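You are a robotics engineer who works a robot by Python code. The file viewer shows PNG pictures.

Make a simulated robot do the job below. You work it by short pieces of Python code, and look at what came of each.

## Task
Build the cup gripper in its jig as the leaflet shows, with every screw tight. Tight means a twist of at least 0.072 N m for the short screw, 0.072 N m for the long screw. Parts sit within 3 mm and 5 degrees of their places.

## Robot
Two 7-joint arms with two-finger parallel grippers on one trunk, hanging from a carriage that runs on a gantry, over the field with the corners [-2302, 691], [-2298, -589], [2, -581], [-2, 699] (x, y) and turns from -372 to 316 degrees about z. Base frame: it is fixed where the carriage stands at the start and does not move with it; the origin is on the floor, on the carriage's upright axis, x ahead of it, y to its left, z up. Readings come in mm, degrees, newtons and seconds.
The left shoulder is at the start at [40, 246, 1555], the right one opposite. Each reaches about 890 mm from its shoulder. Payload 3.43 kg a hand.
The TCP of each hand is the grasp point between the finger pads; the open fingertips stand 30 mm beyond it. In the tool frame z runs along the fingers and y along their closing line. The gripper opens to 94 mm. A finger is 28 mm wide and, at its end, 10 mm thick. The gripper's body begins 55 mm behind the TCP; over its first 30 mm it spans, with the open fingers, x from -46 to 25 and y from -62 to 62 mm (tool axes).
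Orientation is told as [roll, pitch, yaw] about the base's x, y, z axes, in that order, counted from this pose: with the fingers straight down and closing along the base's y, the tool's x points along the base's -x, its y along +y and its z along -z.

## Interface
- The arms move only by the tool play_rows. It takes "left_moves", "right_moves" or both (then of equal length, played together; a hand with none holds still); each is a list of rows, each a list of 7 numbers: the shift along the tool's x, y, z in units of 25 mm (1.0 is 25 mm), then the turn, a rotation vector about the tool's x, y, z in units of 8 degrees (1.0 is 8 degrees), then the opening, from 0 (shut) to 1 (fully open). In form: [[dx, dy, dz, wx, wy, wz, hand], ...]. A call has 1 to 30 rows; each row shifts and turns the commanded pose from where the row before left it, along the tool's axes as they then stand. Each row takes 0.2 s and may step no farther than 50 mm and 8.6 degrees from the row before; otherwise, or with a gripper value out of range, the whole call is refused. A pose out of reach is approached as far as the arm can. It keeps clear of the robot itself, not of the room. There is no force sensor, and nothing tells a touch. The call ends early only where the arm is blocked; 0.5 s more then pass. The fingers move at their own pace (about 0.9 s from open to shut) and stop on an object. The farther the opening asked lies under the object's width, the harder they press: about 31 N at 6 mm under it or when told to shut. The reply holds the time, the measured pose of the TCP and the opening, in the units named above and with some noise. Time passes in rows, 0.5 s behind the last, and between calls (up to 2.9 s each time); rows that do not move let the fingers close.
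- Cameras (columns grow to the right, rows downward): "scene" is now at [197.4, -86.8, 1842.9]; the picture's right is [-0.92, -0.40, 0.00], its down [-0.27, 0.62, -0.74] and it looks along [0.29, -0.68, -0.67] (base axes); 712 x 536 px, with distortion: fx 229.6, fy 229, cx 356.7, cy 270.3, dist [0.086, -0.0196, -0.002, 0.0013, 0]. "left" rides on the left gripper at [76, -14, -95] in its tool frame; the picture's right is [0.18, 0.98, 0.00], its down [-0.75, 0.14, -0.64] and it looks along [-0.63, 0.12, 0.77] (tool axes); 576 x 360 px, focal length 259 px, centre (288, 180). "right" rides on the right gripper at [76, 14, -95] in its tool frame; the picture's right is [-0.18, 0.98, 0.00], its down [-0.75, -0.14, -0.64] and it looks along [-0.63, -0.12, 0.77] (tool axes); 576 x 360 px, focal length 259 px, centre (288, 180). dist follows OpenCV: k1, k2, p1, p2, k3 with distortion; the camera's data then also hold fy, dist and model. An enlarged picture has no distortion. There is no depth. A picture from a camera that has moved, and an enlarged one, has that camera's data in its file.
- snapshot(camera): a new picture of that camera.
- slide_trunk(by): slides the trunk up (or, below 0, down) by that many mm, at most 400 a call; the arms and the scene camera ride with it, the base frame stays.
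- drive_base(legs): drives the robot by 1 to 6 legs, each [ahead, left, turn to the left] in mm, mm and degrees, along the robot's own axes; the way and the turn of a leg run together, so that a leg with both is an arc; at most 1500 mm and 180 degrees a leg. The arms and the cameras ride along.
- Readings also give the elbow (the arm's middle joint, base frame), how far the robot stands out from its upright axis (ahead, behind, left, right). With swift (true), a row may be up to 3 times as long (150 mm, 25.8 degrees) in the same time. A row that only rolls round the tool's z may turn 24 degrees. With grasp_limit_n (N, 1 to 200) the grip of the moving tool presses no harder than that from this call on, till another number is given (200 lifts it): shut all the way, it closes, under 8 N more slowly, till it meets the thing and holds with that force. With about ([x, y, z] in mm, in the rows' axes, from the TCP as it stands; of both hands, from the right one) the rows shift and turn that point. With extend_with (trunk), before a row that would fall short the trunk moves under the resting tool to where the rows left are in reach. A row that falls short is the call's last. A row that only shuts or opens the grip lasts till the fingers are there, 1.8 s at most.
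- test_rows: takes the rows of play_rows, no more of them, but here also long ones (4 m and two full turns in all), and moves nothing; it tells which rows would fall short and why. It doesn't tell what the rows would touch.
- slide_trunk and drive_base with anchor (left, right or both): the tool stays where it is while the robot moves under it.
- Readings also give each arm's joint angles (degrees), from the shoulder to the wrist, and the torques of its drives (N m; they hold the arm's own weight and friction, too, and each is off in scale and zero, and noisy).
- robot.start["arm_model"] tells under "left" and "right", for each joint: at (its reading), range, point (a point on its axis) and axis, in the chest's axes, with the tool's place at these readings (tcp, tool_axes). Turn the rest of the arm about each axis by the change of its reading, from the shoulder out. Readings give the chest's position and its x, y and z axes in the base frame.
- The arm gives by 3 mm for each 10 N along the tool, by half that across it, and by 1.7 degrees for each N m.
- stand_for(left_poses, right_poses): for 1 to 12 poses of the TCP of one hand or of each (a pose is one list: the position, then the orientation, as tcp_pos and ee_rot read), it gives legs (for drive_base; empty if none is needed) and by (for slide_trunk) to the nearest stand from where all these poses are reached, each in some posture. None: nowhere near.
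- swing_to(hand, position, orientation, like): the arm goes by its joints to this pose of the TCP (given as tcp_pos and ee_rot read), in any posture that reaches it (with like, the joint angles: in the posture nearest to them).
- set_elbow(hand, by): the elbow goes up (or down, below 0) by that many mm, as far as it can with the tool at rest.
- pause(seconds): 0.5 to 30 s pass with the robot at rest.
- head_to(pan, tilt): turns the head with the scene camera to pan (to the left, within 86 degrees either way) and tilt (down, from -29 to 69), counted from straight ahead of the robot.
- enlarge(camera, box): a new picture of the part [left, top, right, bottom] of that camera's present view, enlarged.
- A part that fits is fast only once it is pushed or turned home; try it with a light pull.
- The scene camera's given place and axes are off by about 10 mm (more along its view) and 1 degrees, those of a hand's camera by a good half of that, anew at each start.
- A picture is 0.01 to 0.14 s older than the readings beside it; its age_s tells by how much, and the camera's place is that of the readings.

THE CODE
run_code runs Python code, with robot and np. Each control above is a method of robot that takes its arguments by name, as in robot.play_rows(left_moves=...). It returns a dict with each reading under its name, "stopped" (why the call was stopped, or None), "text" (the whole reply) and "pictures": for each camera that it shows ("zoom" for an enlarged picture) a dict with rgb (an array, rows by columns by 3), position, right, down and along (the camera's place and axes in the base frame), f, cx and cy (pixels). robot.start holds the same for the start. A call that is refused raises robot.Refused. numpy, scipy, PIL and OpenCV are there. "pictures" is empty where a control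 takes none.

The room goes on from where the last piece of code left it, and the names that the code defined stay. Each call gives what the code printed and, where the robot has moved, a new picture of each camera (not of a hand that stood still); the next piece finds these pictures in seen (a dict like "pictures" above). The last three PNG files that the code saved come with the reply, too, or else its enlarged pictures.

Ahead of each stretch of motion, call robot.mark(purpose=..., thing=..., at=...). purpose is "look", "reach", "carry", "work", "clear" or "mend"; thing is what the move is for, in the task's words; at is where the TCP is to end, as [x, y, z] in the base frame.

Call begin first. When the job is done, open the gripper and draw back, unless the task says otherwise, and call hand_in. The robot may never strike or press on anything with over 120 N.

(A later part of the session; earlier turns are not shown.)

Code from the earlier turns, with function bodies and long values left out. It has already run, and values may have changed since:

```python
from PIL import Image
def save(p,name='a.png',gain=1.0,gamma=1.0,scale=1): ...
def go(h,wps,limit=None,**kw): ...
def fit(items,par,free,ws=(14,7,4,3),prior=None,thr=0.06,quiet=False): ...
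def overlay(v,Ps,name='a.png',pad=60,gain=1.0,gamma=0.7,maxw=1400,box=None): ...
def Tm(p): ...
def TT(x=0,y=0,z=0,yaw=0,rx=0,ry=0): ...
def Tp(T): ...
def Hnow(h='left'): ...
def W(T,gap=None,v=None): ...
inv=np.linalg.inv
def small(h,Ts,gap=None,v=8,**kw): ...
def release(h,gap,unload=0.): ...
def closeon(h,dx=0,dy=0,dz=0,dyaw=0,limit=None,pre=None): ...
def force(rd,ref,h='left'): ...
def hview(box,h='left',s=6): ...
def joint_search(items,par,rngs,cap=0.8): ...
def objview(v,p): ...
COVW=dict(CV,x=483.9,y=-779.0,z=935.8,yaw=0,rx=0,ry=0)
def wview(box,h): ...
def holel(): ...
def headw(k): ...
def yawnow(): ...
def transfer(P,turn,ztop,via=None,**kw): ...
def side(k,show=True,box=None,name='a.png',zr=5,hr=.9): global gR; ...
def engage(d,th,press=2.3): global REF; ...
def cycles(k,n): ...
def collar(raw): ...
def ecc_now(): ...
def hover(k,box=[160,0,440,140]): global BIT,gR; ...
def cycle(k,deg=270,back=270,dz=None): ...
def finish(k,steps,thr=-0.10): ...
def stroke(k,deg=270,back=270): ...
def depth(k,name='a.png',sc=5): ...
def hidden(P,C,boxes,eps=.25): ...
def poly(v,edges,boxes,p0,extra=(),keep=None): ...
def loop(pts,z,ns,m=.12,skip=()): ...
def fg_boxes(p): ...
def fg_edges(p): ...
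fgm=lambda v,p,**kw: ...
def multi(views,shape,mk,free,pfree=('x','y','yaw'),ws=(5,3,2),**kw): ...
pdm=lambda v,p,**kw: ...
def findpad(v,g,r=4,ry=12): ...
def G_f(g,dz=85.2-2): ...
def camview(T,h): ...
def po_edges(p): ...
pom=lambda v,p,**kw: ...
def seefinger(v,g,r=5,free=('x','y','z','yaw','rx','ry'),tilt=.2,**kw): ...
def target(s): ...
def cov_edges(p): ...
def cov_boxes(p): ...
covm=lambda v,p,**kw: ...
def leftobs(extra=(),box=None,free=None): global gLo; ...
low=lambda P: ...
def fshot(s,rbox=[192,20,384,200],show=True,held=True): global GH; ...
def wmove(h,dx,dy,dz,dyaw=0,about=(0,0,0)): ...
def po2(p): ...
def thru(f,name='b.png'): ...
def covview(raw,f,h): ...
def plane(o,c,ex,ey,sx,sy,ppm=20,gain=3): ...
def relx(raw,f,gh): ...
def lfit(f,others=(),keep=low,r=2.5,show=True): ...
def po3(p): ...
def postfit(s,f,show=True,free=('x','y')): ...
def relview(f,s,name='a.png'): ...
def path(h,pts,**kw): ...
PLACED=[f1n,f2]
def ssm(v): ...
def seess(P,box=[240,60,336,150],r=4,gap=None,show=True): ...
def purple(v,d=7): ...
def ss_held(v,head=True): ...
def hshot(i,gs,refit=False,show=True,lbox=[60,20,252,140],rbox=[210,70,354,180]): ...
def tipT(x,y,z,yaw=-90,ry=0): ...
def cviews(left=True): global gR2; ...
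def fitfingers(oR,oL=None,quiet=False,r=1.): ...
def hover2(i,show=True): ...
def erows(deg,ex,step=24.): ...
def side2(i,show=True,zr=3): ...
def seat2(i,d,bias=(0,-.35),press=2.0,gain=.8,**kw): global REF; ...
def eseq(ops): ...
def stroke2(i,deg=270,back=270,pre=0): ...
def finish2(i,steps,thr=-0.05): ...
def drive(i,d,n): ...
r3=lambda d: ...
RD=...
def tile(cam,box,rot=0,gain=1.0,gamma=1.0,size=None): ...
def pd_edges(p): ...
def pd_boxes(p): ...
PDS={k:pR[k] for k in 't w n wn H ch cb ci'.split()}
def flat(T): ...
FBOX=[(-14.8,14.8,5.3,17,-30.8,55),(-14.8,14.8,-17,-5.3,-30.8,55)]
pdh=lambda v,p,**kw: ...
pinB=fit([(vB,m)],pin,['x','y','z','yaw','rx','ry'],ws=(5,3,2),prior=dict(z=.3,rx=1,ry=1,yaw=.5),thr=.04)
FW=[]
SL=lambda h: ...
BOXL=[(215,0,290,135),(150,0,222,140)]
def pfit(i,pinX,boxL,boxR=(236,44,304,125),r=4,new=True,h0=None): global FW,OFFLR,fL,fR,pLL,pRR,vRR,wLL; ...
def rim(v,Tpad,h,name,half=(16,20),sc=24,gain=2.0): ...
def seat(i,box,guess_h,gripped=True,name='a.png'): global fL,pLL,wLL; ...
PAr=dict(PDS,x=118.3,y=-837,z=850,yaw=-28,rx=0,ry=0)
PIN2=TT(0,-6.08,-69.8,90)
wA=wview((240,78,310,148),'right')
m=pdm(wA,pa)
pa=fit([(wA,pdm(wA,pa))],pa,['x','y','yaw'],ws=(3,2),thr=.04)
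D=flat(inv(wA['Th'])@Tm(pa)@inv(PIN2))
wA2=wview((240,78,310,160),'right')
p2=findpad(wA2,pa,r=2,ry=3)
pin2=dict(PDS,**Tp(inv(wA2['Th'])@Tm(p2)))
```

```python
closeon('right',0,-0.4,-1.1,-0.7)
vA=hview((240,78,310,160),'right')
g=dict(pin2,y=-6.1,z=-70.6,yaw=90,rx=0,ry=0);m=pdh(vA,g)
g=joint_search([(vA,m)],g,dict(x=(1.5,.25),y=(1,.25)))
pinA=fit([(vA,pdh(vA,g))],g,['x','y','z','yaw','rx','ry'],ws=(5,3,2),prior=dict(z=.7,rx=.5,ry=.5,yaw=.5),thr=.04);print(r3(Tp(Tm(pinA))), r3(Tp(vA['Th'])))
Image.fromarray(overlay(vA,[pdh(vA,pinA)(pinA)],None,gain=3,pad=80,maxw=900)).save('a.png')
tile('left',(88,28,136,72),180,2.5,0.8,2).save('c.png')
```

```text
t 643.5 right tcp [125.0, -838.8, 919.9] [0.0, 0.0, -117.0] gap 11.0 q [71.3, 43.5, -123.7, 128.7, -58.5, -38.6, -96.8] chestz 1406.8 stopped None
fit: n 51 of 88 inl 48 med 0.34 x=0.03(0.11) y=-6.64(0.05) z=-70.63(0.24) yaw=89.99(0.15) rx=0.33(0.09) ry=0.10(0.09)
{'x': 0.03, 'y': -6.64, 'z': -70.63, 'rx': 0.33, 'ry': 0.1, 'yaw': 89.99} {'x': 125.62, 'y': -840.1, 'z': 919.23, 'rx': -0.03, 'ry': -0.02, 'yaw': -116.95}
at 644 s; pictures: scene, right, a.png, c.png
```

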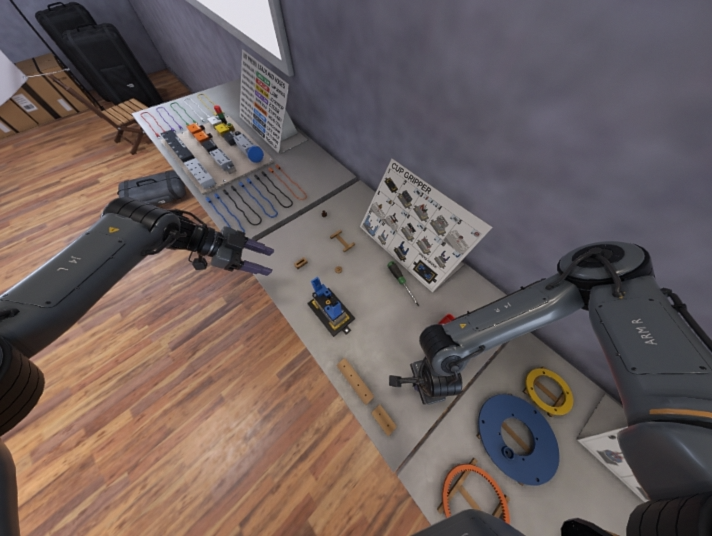

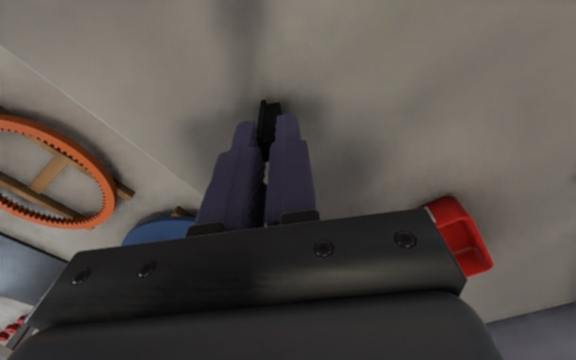

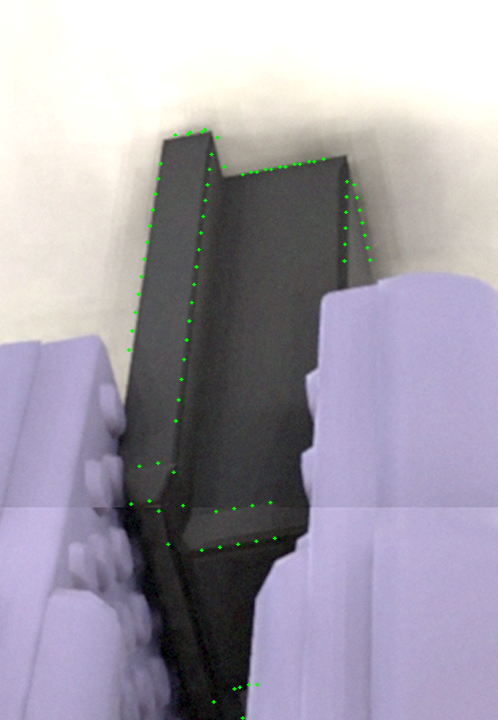

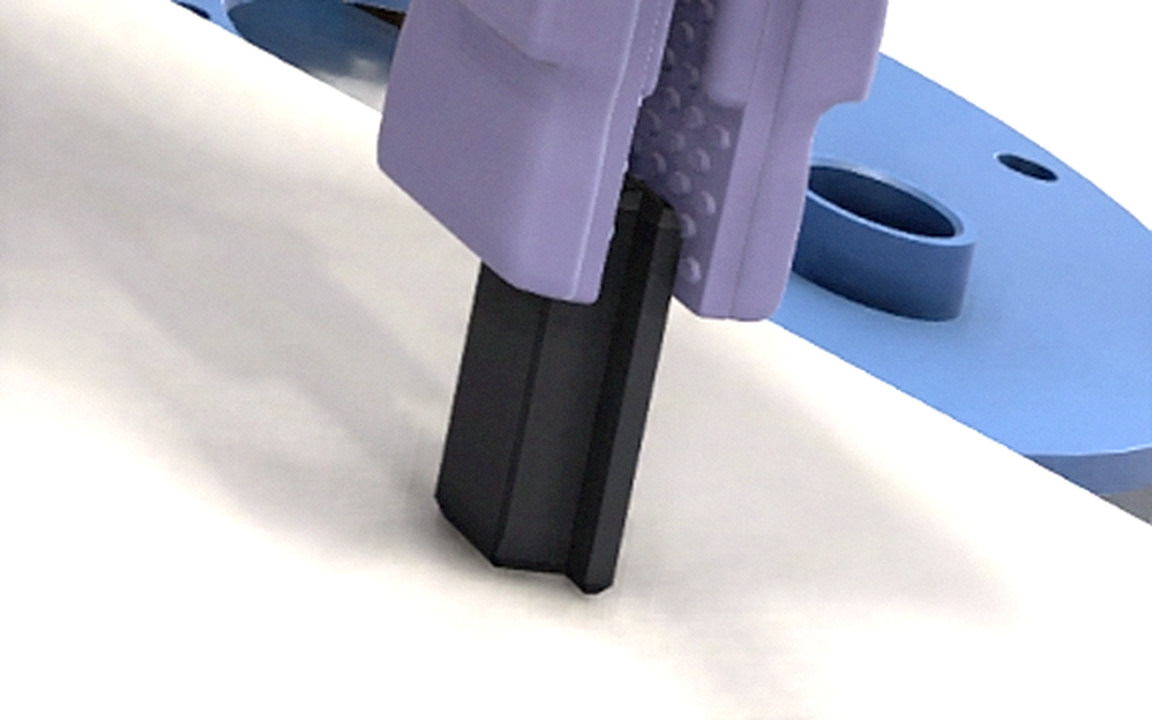

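```python
f0=FW[0];F0=TT(f0['x']-1.2,f0['y']-2.6,941.5,f0['yaw'])
T0=flat(F0@SL(9)@inv(Tm(pinA)));print(r3(Tp(T0)))
H=Hnow('right')
robot.mark(purpose='carry',thing='pad',at=[float(x) for x in (F0@SL(-40)@inv(Tm(pinA)))[:3,3].round()])
go('right',[W(TT(0,0,25)@H,None,20),W(TT(290,-850,1085,172)),W(TT(440,-826,1132,112)),W(TT(-6,-6,18)@T0,None,30),W(TT(0,0,9)@T0,None,12),W(T0,None,8)])
```

```text
{'x': 530.72, 'y': -781.78, 'z': 1106.37, 'rx': 0.0, 'ry': 0.0, 'yaw': 88.31}
t 649.0 right tcp [531.0, -779.3, 1105.3] [0.0, 0.0, 88.5] gap 11.0 q [97.5, -3.7, -114.5, 57.9, -72.3, 19.5, 42.5] chestz 1408.5 stopped None
at 649 s; pictures: scene, right
```

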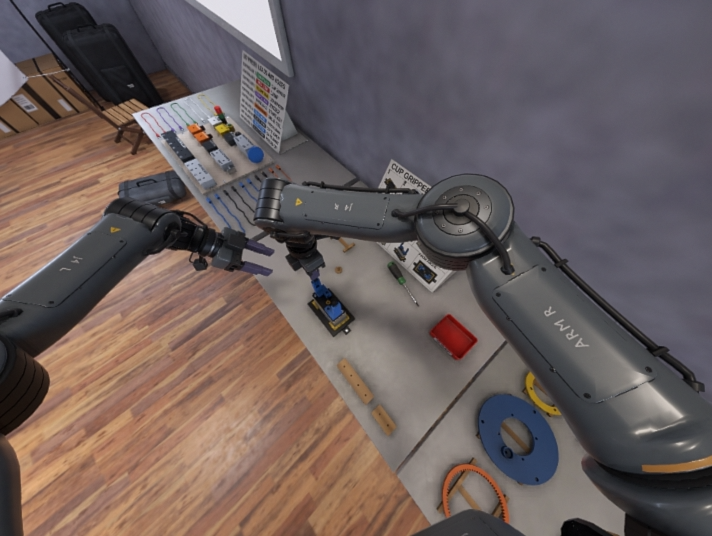

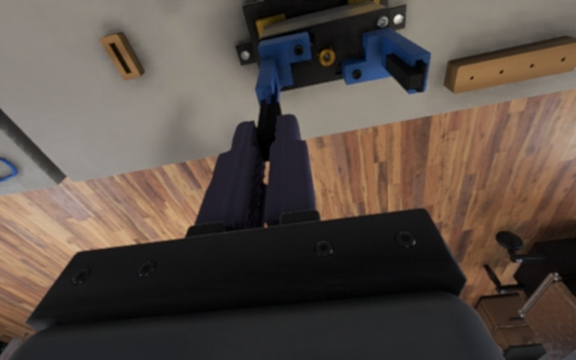

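```python
OFFLR=(1.4,2.2,0)
BR0=(240,28,318,125)
e=pfit(0,pinA,BOXL[0],boxR=BR0,r=4)
rim(vRR,Tm(pRR),e[2],'c.png',sc=18)
```

```text
pad off slot (finger frame) x -0.84 y 0.02 h 8.31 | miss 0.35 | right: yaw -0.0 rx -0.3 ry 0.9 | left: yaw 0.1 rx -0.2 ry 0.7
 R only [-1.28 -0.65  6.65]  L only [-0.88 -0.3   8.47] | finger {'x': 509.22, 'y': -793.28, 'z': 942.45, 'yaw': 178.31, 'rx': 0.47, 'ry': -0.55} | in hand {'x': -0.02, 'y': -6.74, 'rx': 0.33, 'ry': 0.74}
 left-right offset [2.63 1.88 1.94]
at 649 s; pictures: a.png, b.png, c.png
```

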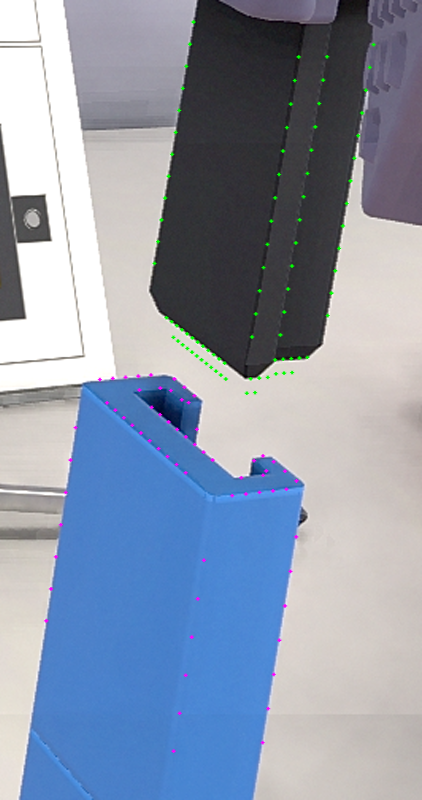

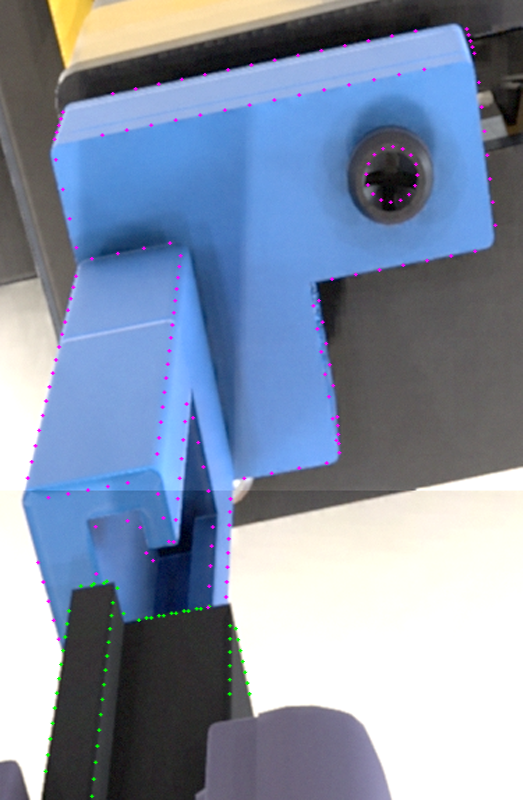

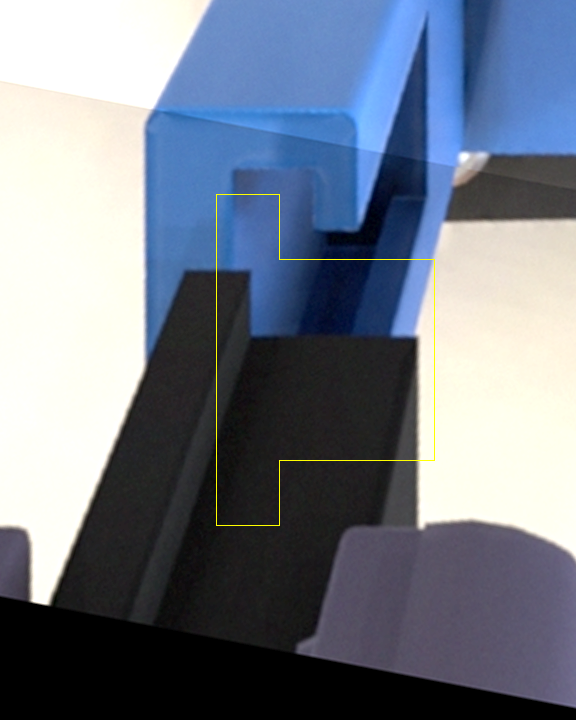

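```python
small('right',wmove('right',-0.9,0,-6.8),v=4)
OFFLR=(2.6,1.9,3.2)
e=pfit(0,pinA,BOXL[0],boxR=BR0,r=2)
rim(vRR,Tm(pRR),e[2],'c.png',sc=18)
```

```text
t 649.9 right tcp [530.9, -780.2, 1100.0] [0.0, 0.0, 88.5] gap 11.0 q [96.9, -3.5, -114.7, 58.0, -71.8, 19.0, 42.5] chestz 1408.5 stopped None
pad off slot (finger frame) x -0.03 y 0.49 h 3.56 | miss 0.27 | right: yaw -0.0 rx 0.2 ry 0.5 | left: yaw 0.3 rx -0.2 ry 0.7
 R only [-0.49 -0.4   1.37]  L only [1.61 2.42 2.53] | finger {'x': 509.28, 'y': -793.26, 'z': 942.45, 'yaw': 178.3, 'rx': 0.45, 'ry': -0.53} | in hand {'x': 0.02, 'y': -6.73, 'rx': 0.33, 'ry': 0.69}
 left-right offset [2.03 3.79 2.83]
at 650 s; pictures: scene, right, a.png, b.png, c.png
```

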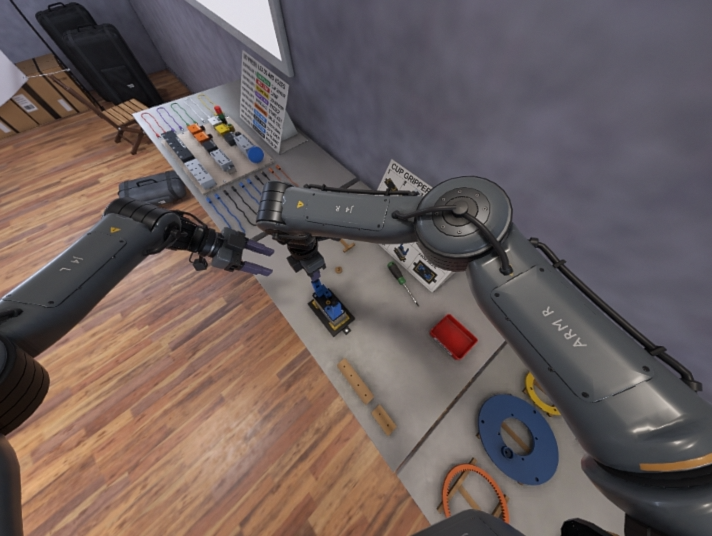

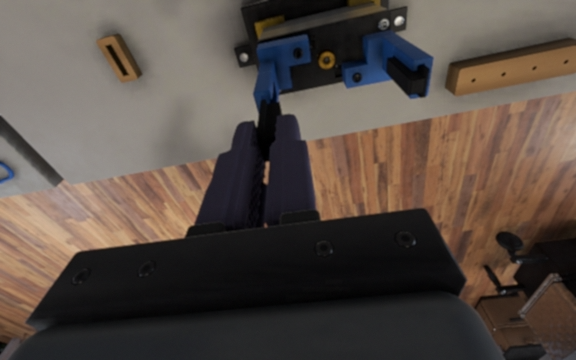

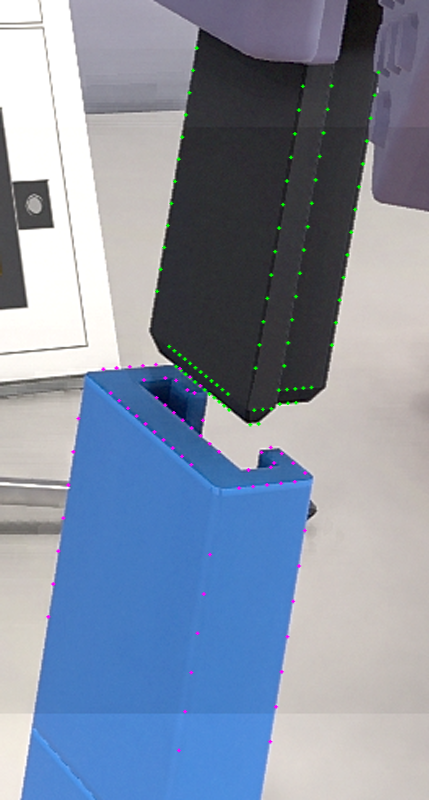

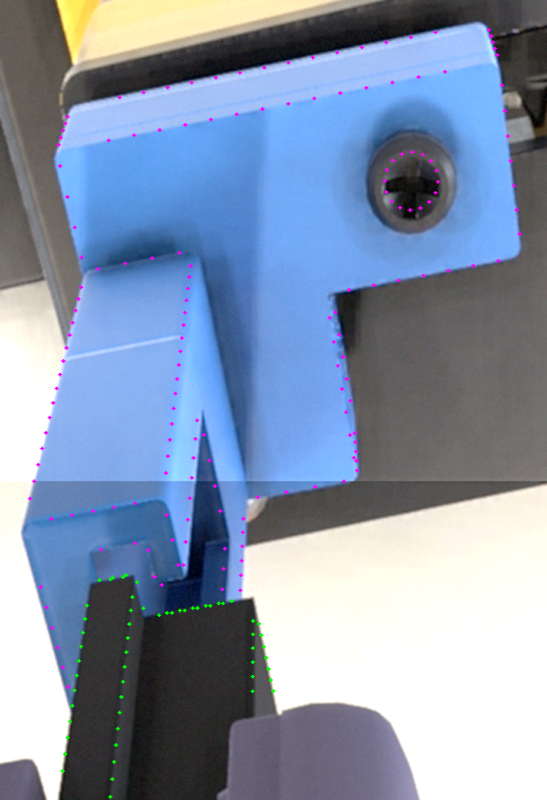

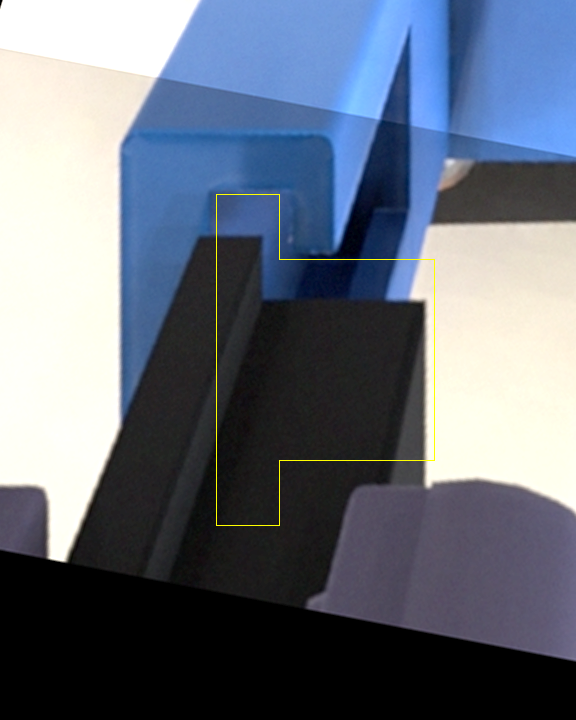

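```python
REF=RD
path('right',[(0,0.25,-1.3),(0,0.3,-3),(0,0.3,-5),(0,0.3,-7.5),(0,0.3,-10),(0,0.3,-11.5)])
print('force',force(RD,REF,'right'))
OFFLR=(2.2,3.0,2.6)
e=pfit(0,pinA,BOXL[0],boxR=BR0,r=1.5)
```

```text
t 651.3 right tcp [531.3, -779.1, 1087.4] [0.0, 0.0, 88.5] gap 11.0 q [95.6, -4.0, -115.1, 57.1, -71.0, 18.4, 42.3] chestz 1408.5 stopped None
force [ 0.1  -0.12 -0.5 ]
pad off slot (finger frame) x -210.75 y -123.05 h -14054.15 | miss 1.84 | right: yaw 0.2 rx -0.4 ry 1.3 | left: yaw 0.2 rx -0.4 ry 0.8
 R only [  -210.24   -124.24 -14055.98]  L only [  -211.66   -122.76 -14056.98] | finger {'x': 509.24, 'y': -793.24, 'z': 942.45, 'yaw': 178.32, 'rx': 0.49, 'ry': -0.6} | in hand {'x': 0.03, 'y': -6.73, 'rx': 0.33, 'ry': 0.68}
 left-right offset [    66.97      3.34 -14046.14]
at 651 s; pictures: scene, right, a.png, b.png
```

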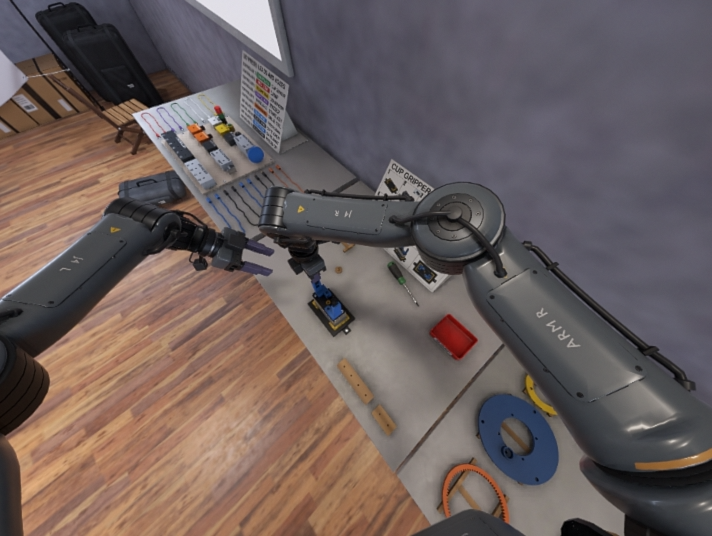

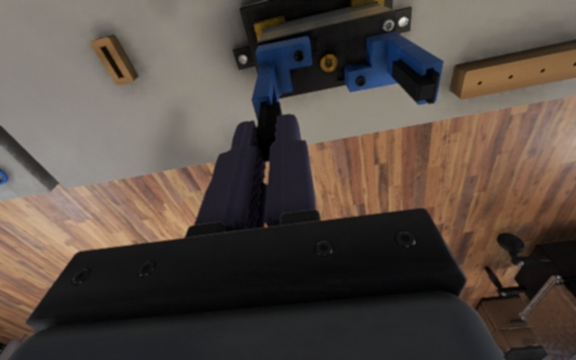

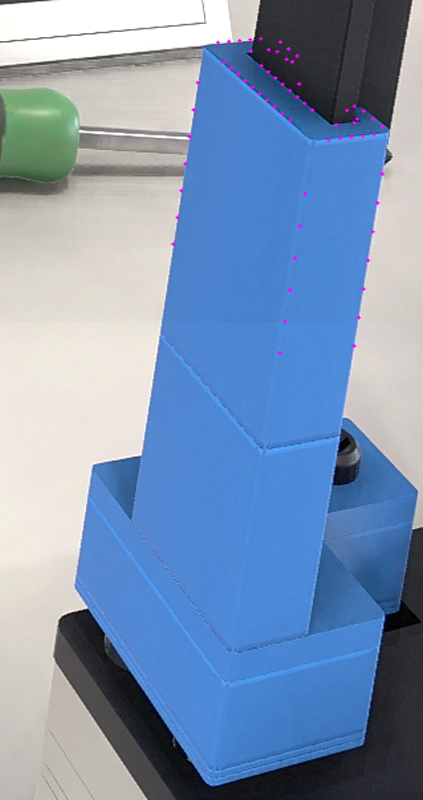

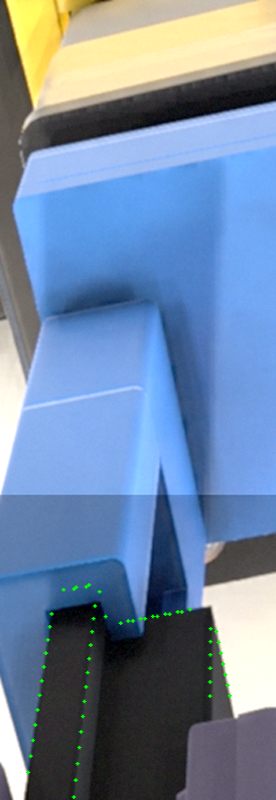

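```python
REF=RD
path('right',[(0,0,-2.5),(0,0,-7),(0,0,-13),(0,0,-19),(0,0,-24),(0,0,-28),(0,0,-30.5)])
print('force',force(RD,REF,'right'))
pinB_=pinB;pinB=pinA
seat(0,BOXL[0],-38.5)
tile('left',(228,70,282,114),180,1.8,0.8,2).save('b.png')
```

```text
t 653.0 right tcp [532.2, -779.4, 1057.9] [0.0, 0.0, 88.5] gap 11.0 q [92.5, -5.0, -116.5, 54.5, -69.1, 17.3, 41.6] chestz 1408.5 stopped None
force [-0.04 -0.23  1.11]
fit: n 90 of 129 inl 85 med 0.28 x=510.25(0.10) y=-793.25(0.10) z=942.45(0.07) rx=0.53(0.07) ry=-0.41(0.07) yaw=178.86(0.13)
fit: n 18 of 18 inl 18 med 0.14 x=-28.56(0.18) y=-15.24(0.20) z=47.61(0.17)
pad foot over the floor 2.61 x,y off 0.12 -0.05
at 653 s; pictures: scene, right, a.png, b.png
```

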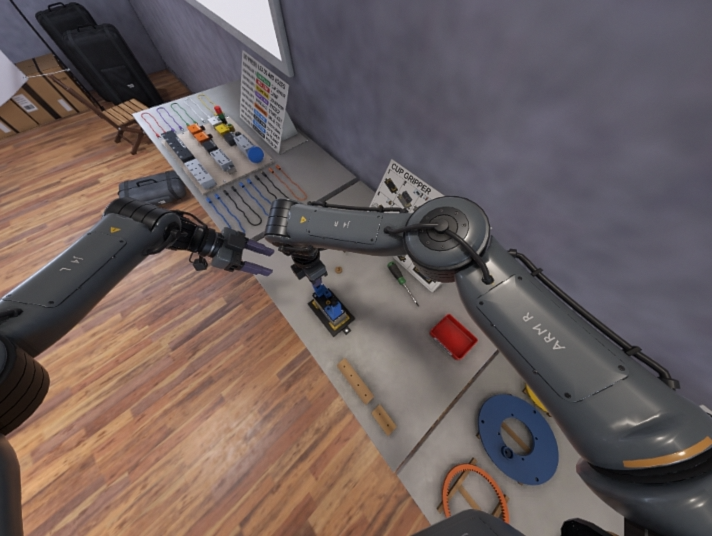

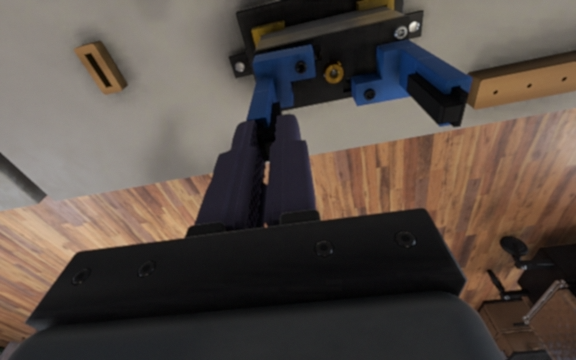

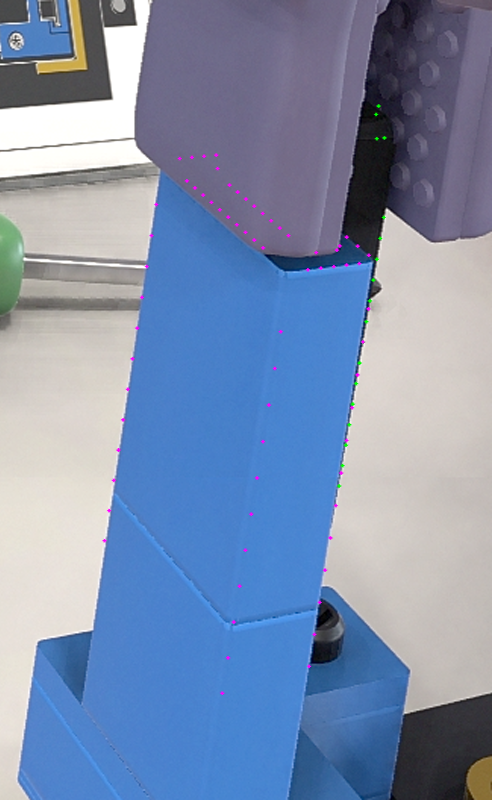

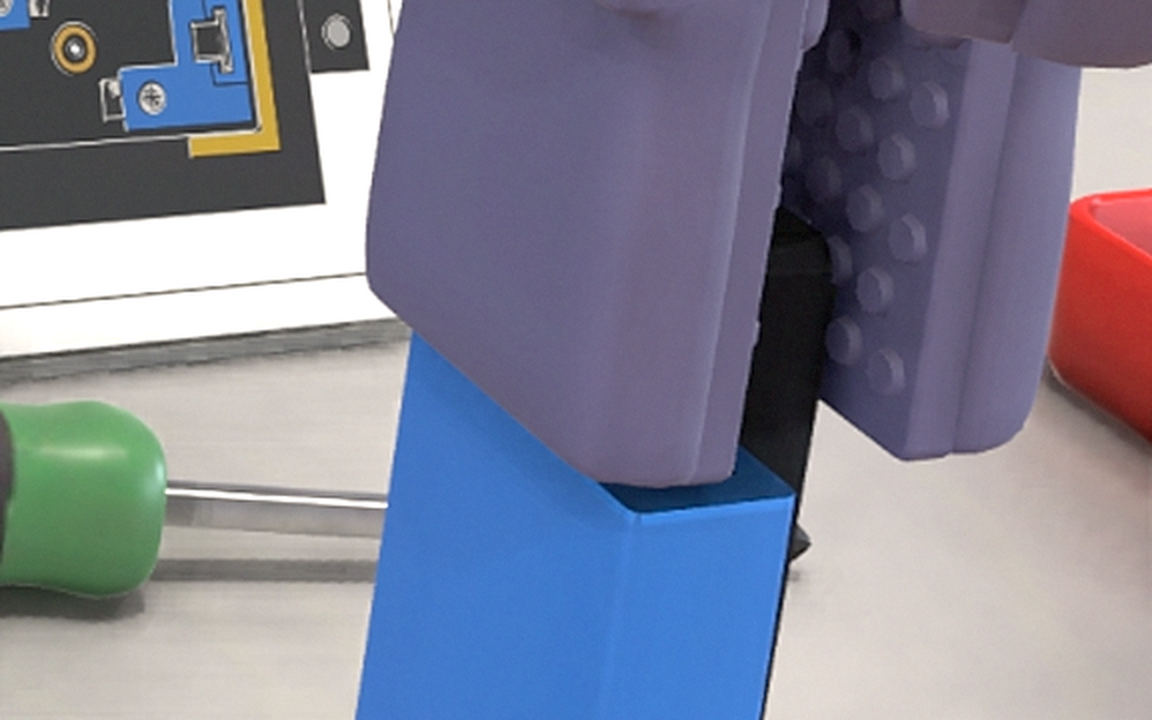

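```python
REF=RD
robot.mark(purpose='work',thing='pad',at=[529,-781,1055])
path('right',[(-0.8,0,-1.0),(-1.4,0,-2.0),(-1.4,0,-3.4),(-1.4,0,-4.8)])
print('force',force(RD,REF,'right'))
seat(0,BOXL[0],-40)
tile('left',(228,70,282,114),180,1.8,0.8,2).save('b.png')
```

```text
t 654.0 right tcp [532.0, -779.1, 1056.2] [-0.3, 0.0, 88.5] gap 11.0 q [92.3, -4.8, -116.4, 54.9, -68.9, 16.7, 41.9] chestz 1408.6 stopped None
force [ 1.05 -0.17  5.52]
fit: n 89 of 125 inl 82 med 0.14 x=510.41(0.11) y=-792.87(0.14) z=942.45(0.07) rx=0.65(0.16) ry=-0.33(0.12) yaw=178.89(0.13)
fit: n 17 of 18 inl 16 med 0.25 x=-28.40(0.16) y=-15.16(0.16) z=45.32(0.18)
pad foot over the floor 0.32 x,y off 0.29 0.03
at 654 s; pictures: scene, a.png, b.png
```

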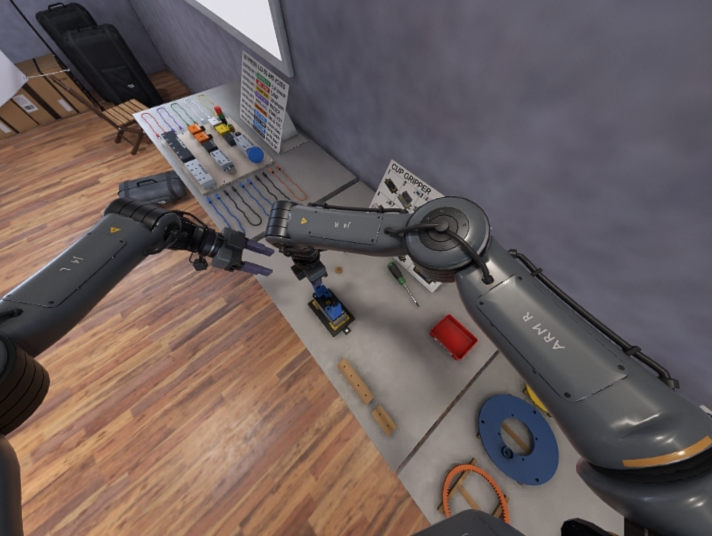

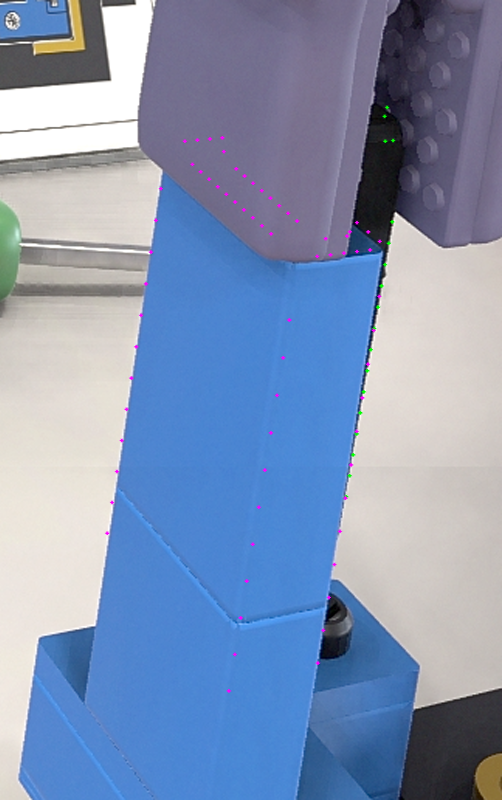

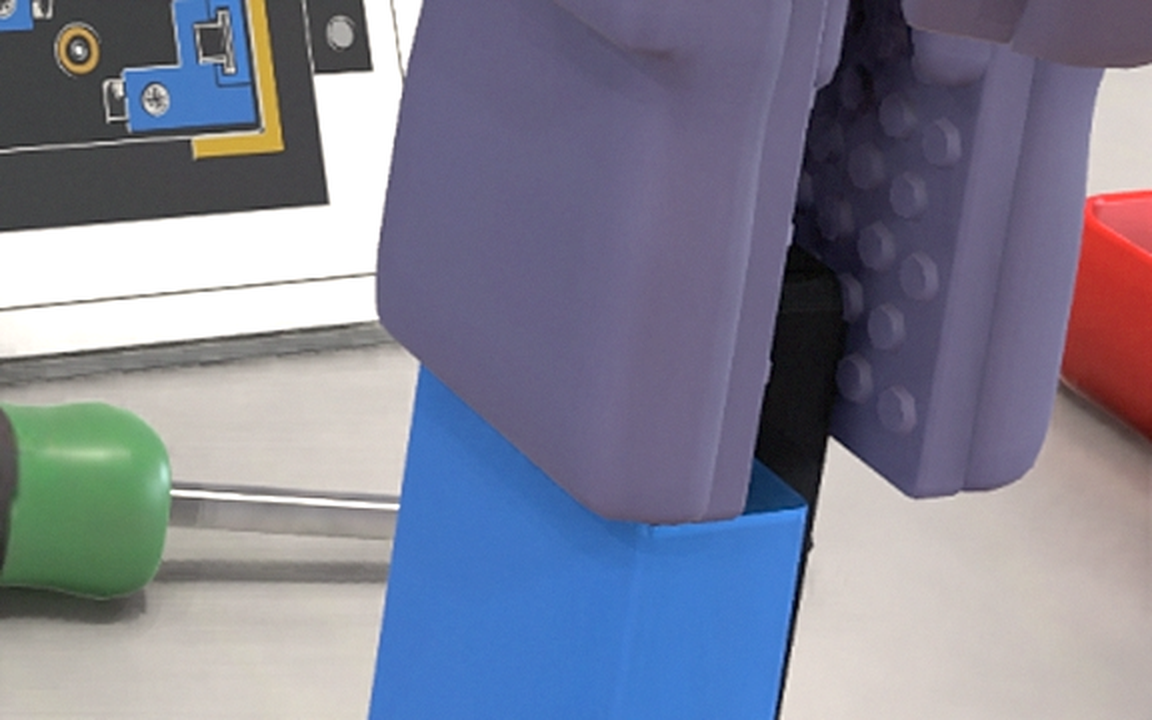

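```python
wC=wview((225,0,480,135),'right')
save(wC,'a.png',gain=1.5,gamma=.8)
```

```text
at 654 s; pictures: a.png
```

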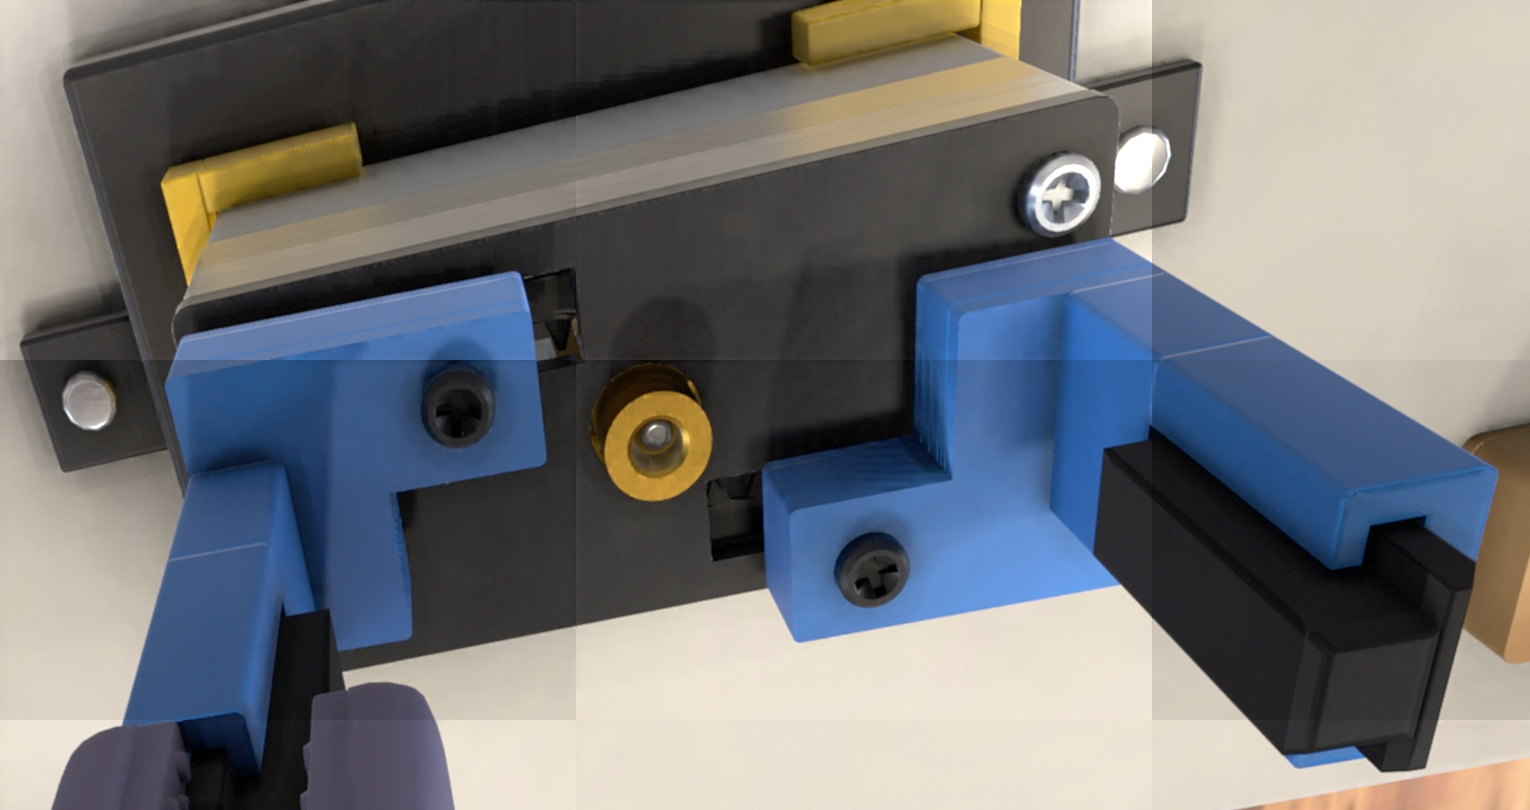

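```python
def whole(w,h,gripped=None,name='a.png',flip=False):
    g=dict(COVW,x=482.6,y=-780,z=935,rx=0,ry=0) if h=='right' else dict(COVW,rx=0,ry=0)
    padx=lambda f:(Tm(f)@SL(-40),pd_boxes(PDS))
    ex=lambda g:[(Tm(g)@Tm(f),fg_boxes(f)) for f in PLACED]+[(w['Th'],FBOX)]
    m=covm(w,g,extra=ex(g));g=joint_search([(w,m)],g,dict(x=(4,.5),y=(4,.5),z=(3,1)));m=covm(w,g,extra=ex(g))
    g=fit([(w,m)],g,['x','y','z','yaw','rx','ry'],ws=(5,3,2),prior=dict(rx=.15,ry=.15,yaw=.2))
    o=objview(w,g);o.pop('_g',None);g0=dict(g,x=0,y=0,z=0,yaw=0,rx=0,ry=0);Th=inv(Tm(g))@w['Th']
    Ms=[covm(o,g0,extra=[(Tm(f),fg_boxes(f)) for f in PLACED])(g0)];out=[]
    for i,f in enumerate(PLACED):
        e_=[(Tm(x),fg_boxes(x)) for x in PLACED if x is not f]+[padx(x) for x in PLACED]+[(Th,FBOX)]
        m=fgm(o,f,extra=e_);p=joint_search([(o,m)],f,dict(x=(2.5,.5),y=(1.5,.5),rx=(2,1),ry=(1,1)))
        p=fit([(o,m)],p,['x','y','z','yaw','rx','ry'],ws=(5,3,2),prior=dict(z=.2));out.append(p);Ms.append(m(p))
    im=overlay(o,Ms,None,gain=1.5,pad=30,maxw=1400);Image.fromarray(im[::-1,::-1] if flip else im).save(name)
    return o,out
oC,fs=whole(wC,'right')
```

```text
fit: n 57 of 76 inl 57 med 0.20 x=482.08(0.10) y=-782.04(0.06) z=933.24(0.21) yaw=-0.04(0.05) rx=-0.01(0.05) ry=0.00(0.05)
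fit: n 51 of 146 inl 51 med 0.26 x=24.56(0.05) y=-15.03(0.07) z=6.28(0.07) yaw=178.67(0.14) rx=0.52(0.07) ry=-0.25(0.05)
fit: n 89 of 177 inl 88 med 0.12 x=-24.04(0.05) y=15.71(0.05) z=5.86(0.06) yaw=-0.33(0.10) rx=0.11(0.06) ry=-0.01(0.07)
at 654 s; pictures: a.png
```

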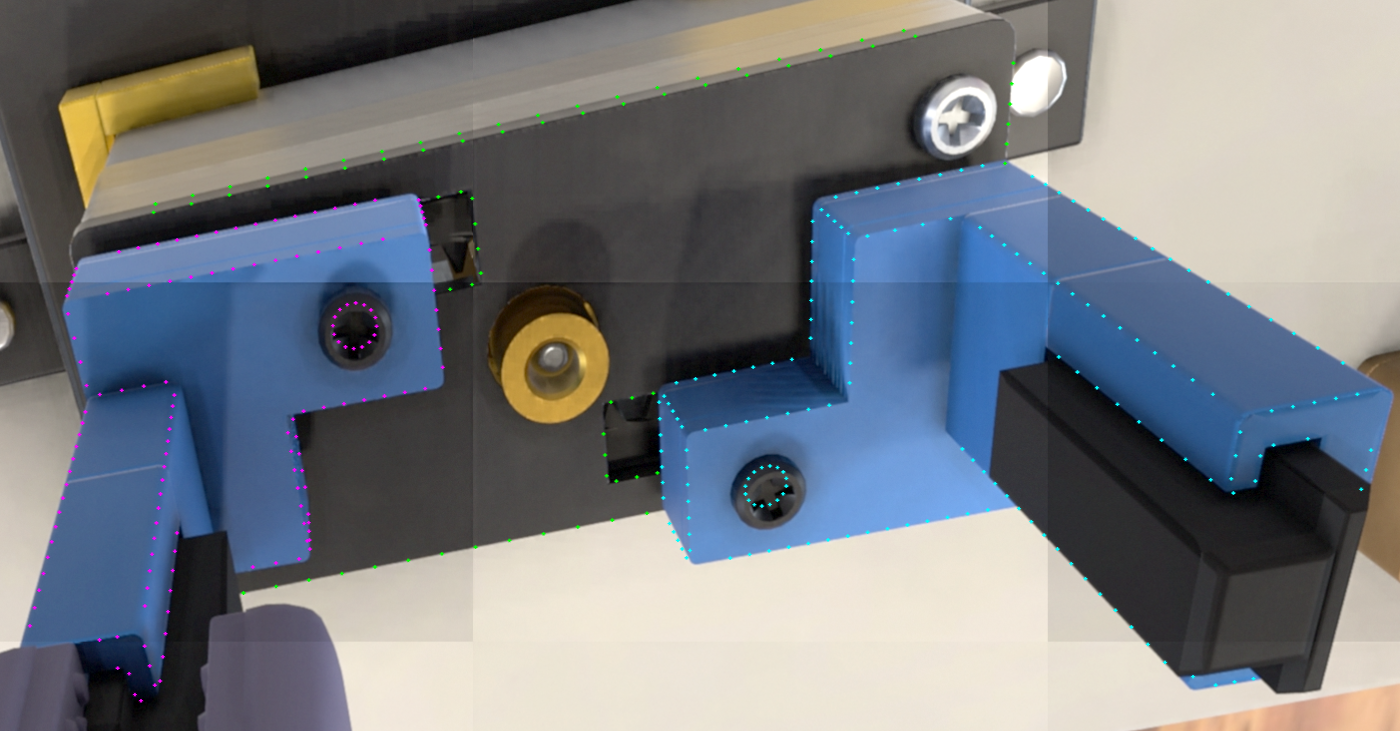

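```python
robot.mark(purpose='clear',thing='pad',at=[380,-900,1180])
release('right',30,2.2)
H=Hnow('right')
go('right',[W(TT(0,0,30)@H,30,15),W(TT(490,-815,1150,86),60),W(TT(380,-900,1180,80),94)])
seat(0,BOXL[0],-40,gripped=False,name='a.png')
seat(1,BOXL[1],-40,gripped=False,name='b.png')
wE=wview((150,0,300,125),'left');Image.fromarray(np.clip(255*(wE['rgb']/255.*1.6)**.8,0,255).astype(np.uint8)[::-1,::-1]).save('c.png')
```

```text
t 655.3 right tcp [530.0, -779.1, 1055.2] [-0.3, 0.0, 88.5] gap 30.2 q [92.3, -4.6, -116.3, 55.4, -68.8, 16.4, 42.0] chestz 1408.5 stopped None
t 657.8 right tcp [379.6, -898.7, 1179.1] [-0.2, 0.0, 79.9] gap 94.0 q [112.4, 30.9, -115.5, 105.8, -71.7, 14.5, 60.9] chestz 1419.0 stopped None
fit: n 107 of 156 inl 101 med 0.35 x=508.95(0.22) y=-794.08(0.21) z=941.33(0.23) rx=0.39(0.13) ry=-0.02(0.06) yaw=178.76(0.16)
fit: n 61 of 87 inl 52 med 0.51 x=-28.65(0.10) y=-15.22(0.12) z=45.18(0.08)
pad foot over the floor 0.18 x,y off 0.03 -0.02
fit: n 65 of 177 inl 59 med 0.55 x=460.70(0.13) y=-763.37(0.11) z=941.88(0.07) rx=-0.92(0.20) ry=-0.91(0.25) yaw=-0.28(0.22)
fit: n 72 of 126 inl 64 med 0.34 x=-29.41(0.45) y=-16.89(0.32) z=43.72(0.21)
pad foot over the floor -1.28 x,y off -0.72 -1.69
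at 658 s; pictures: scene, right, a.png, b.png, c.png
```

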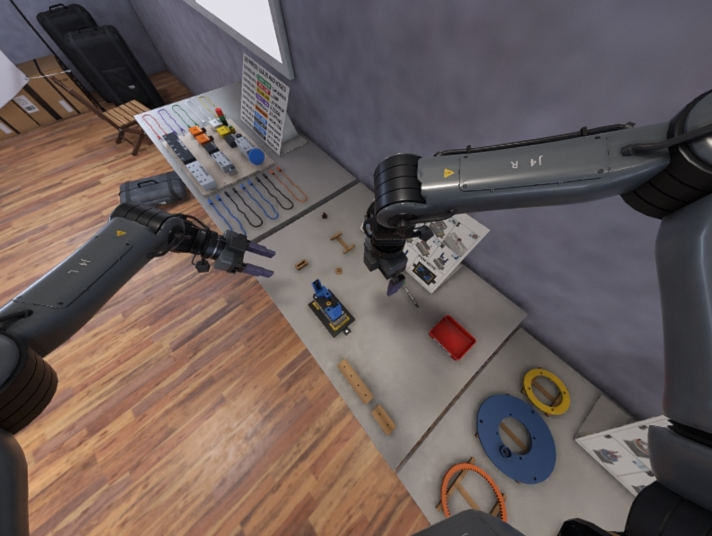

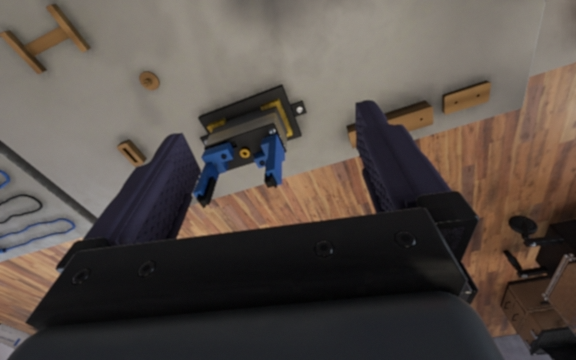

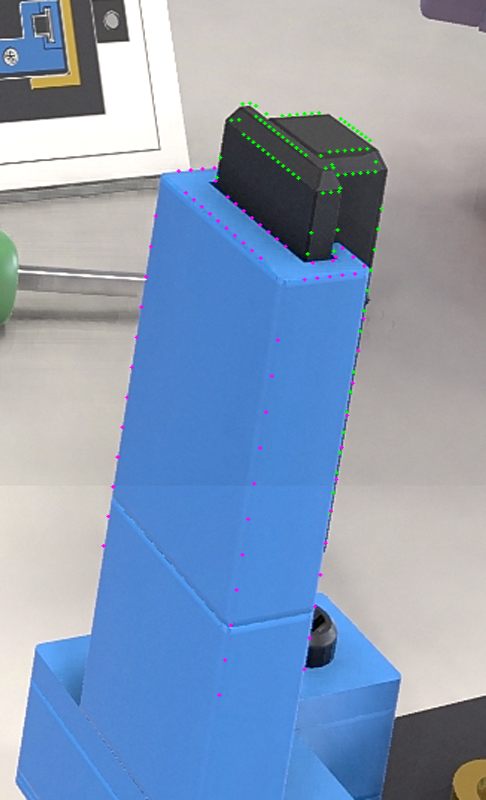

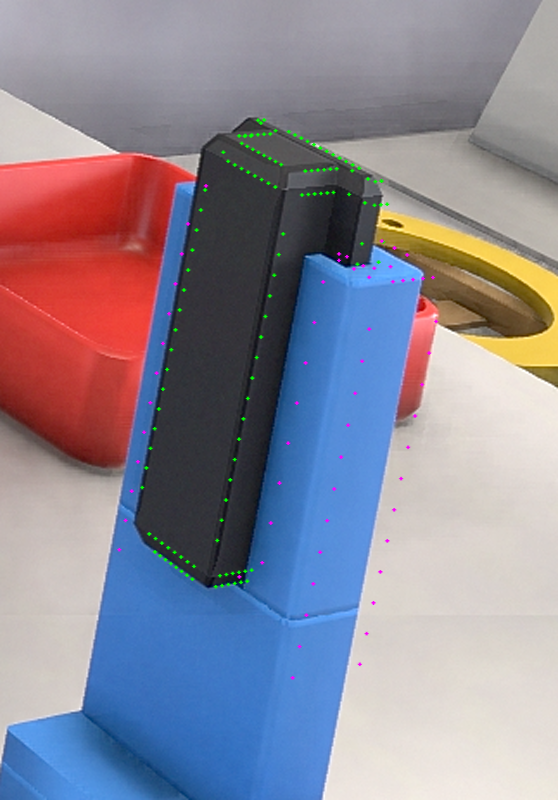

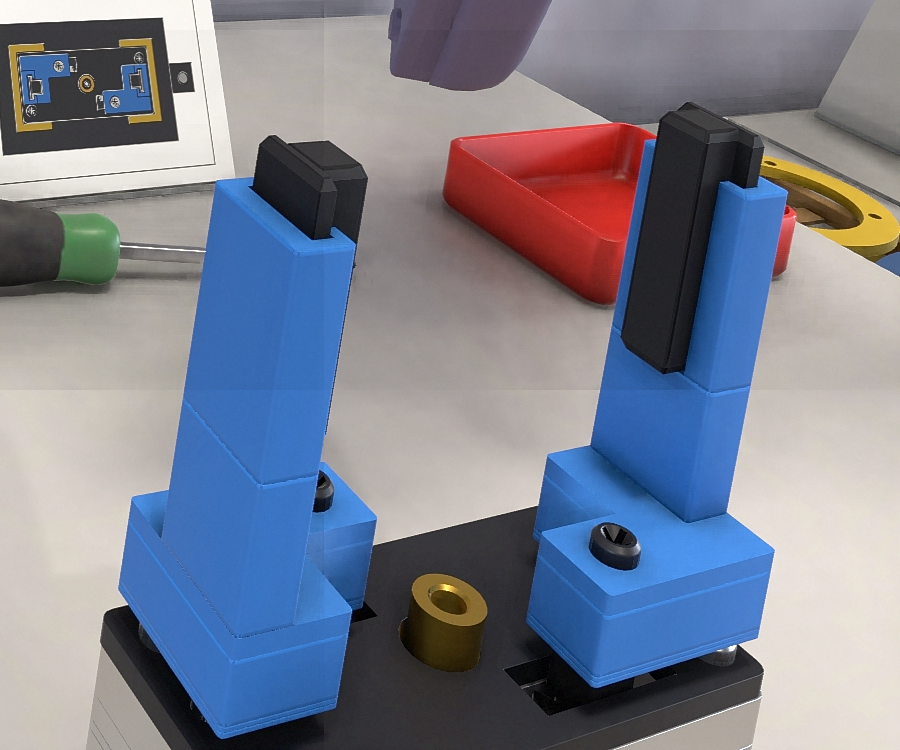

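```python
wC=wview((185,80,315,215),'right')
oR,fsR=whole(wC,'right',name='a.png')
wE=wview((150,0,300,125),'left')
out=[]
for i in (0,1):
    g=FW[i];ex=[(Tm(g)@SL(-40),pd_boxes(PDS))];m=fgm(wE,g,extra=ex)
    g=joint_search([(wE,m)],g,dict(x=(5,.4),z=(4,.4)));g=fit([(wE,m)],g,['x','y','z','yaw','rx','ry'],ws=(5,3,2));out.append(g)
print('far finger in the near finger frame',r3(Tp(inv(Tm(out[1]))@Tm(out[0]))))
for i in (0,1):
    o=objview(wE,out[i]);o.pop('_g',None);pg=dict(PDS,**Tp(SL(-40)));f0=dict(out[i],x=0,y=0,z=0,yaw=0,rx=0,ry=0)
    m=pdm(o,pg,extra=[(np.eye(4),fg_boxes(f0))]);p=fit([(o,m)],pg,['x','y','z'],ws=(4,3,2),thr=.04,prior=dict(x=.1,y=.1),quiet=True);print('pad',i,'over floor %.2f'%(p['z']-45))
Image.fromarray(overlay(wE,[fgm(wE,g,extra=[(Tm(g)@SL(-40),pd_boxes(PDS))])(g) for g in out],None,gain=1.5,pad=70,maxw=1200)[::-1,::-1]).save('b.png')
tile('scene',(260,190,500,430),0,1.2,0.9,1.5).save('c.png')
```

```text
fit: n 3 of 24 inl 3 med 0.00 x=194.37(0.00) y=-881.50(0.00) z=1153.67(0.00) yaw=0.00(0.07) rx=-0.00(0.05) ry=-0.00(0.05)
fit: n 1 of 173 inl 1 med 0.00 x=25.41(0.00) y=-13.92(0.00) z=6.28(0.07) yaw=179.10(0.00) rx=-1.90(0.00) ry=-0.98(0.00)
fit: n 1 of 181 inl 1 med 0.00 x=-23.49(0.00) y=17.02(0.00) z=5.86(0.07) yaw=-0.62(0.00) rx=-1.53(0.00) ry=-0.06(0.00)
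fit: n 104 of 156 inl 99 med 0.36 x=509.19(0.21) y=-794.06(0.25) z=941.42(0.29) yaw=178.93(0.14) rx=0.46(0.14) ry=0.02(0.09)
fit: n 101 of 177 inl 98 med 0.32 x=459.78(0.30) y=-764.21(0.20) z=940.57(0.21) yaw=-0.56(0.17) rx=0.21(0.13) ry=0.20(0.18)
far finger in the near finger frame {'x': 49.69, 'y': -29.36, 'z': 1.13, 'rx': 0.67, 'ry': 0.22, 'yaw': 179.49}
pad 0 over floor 0.19
pad 1 over floor 0.53
at 658 s; pictures: a.png, b.png, c.png
```

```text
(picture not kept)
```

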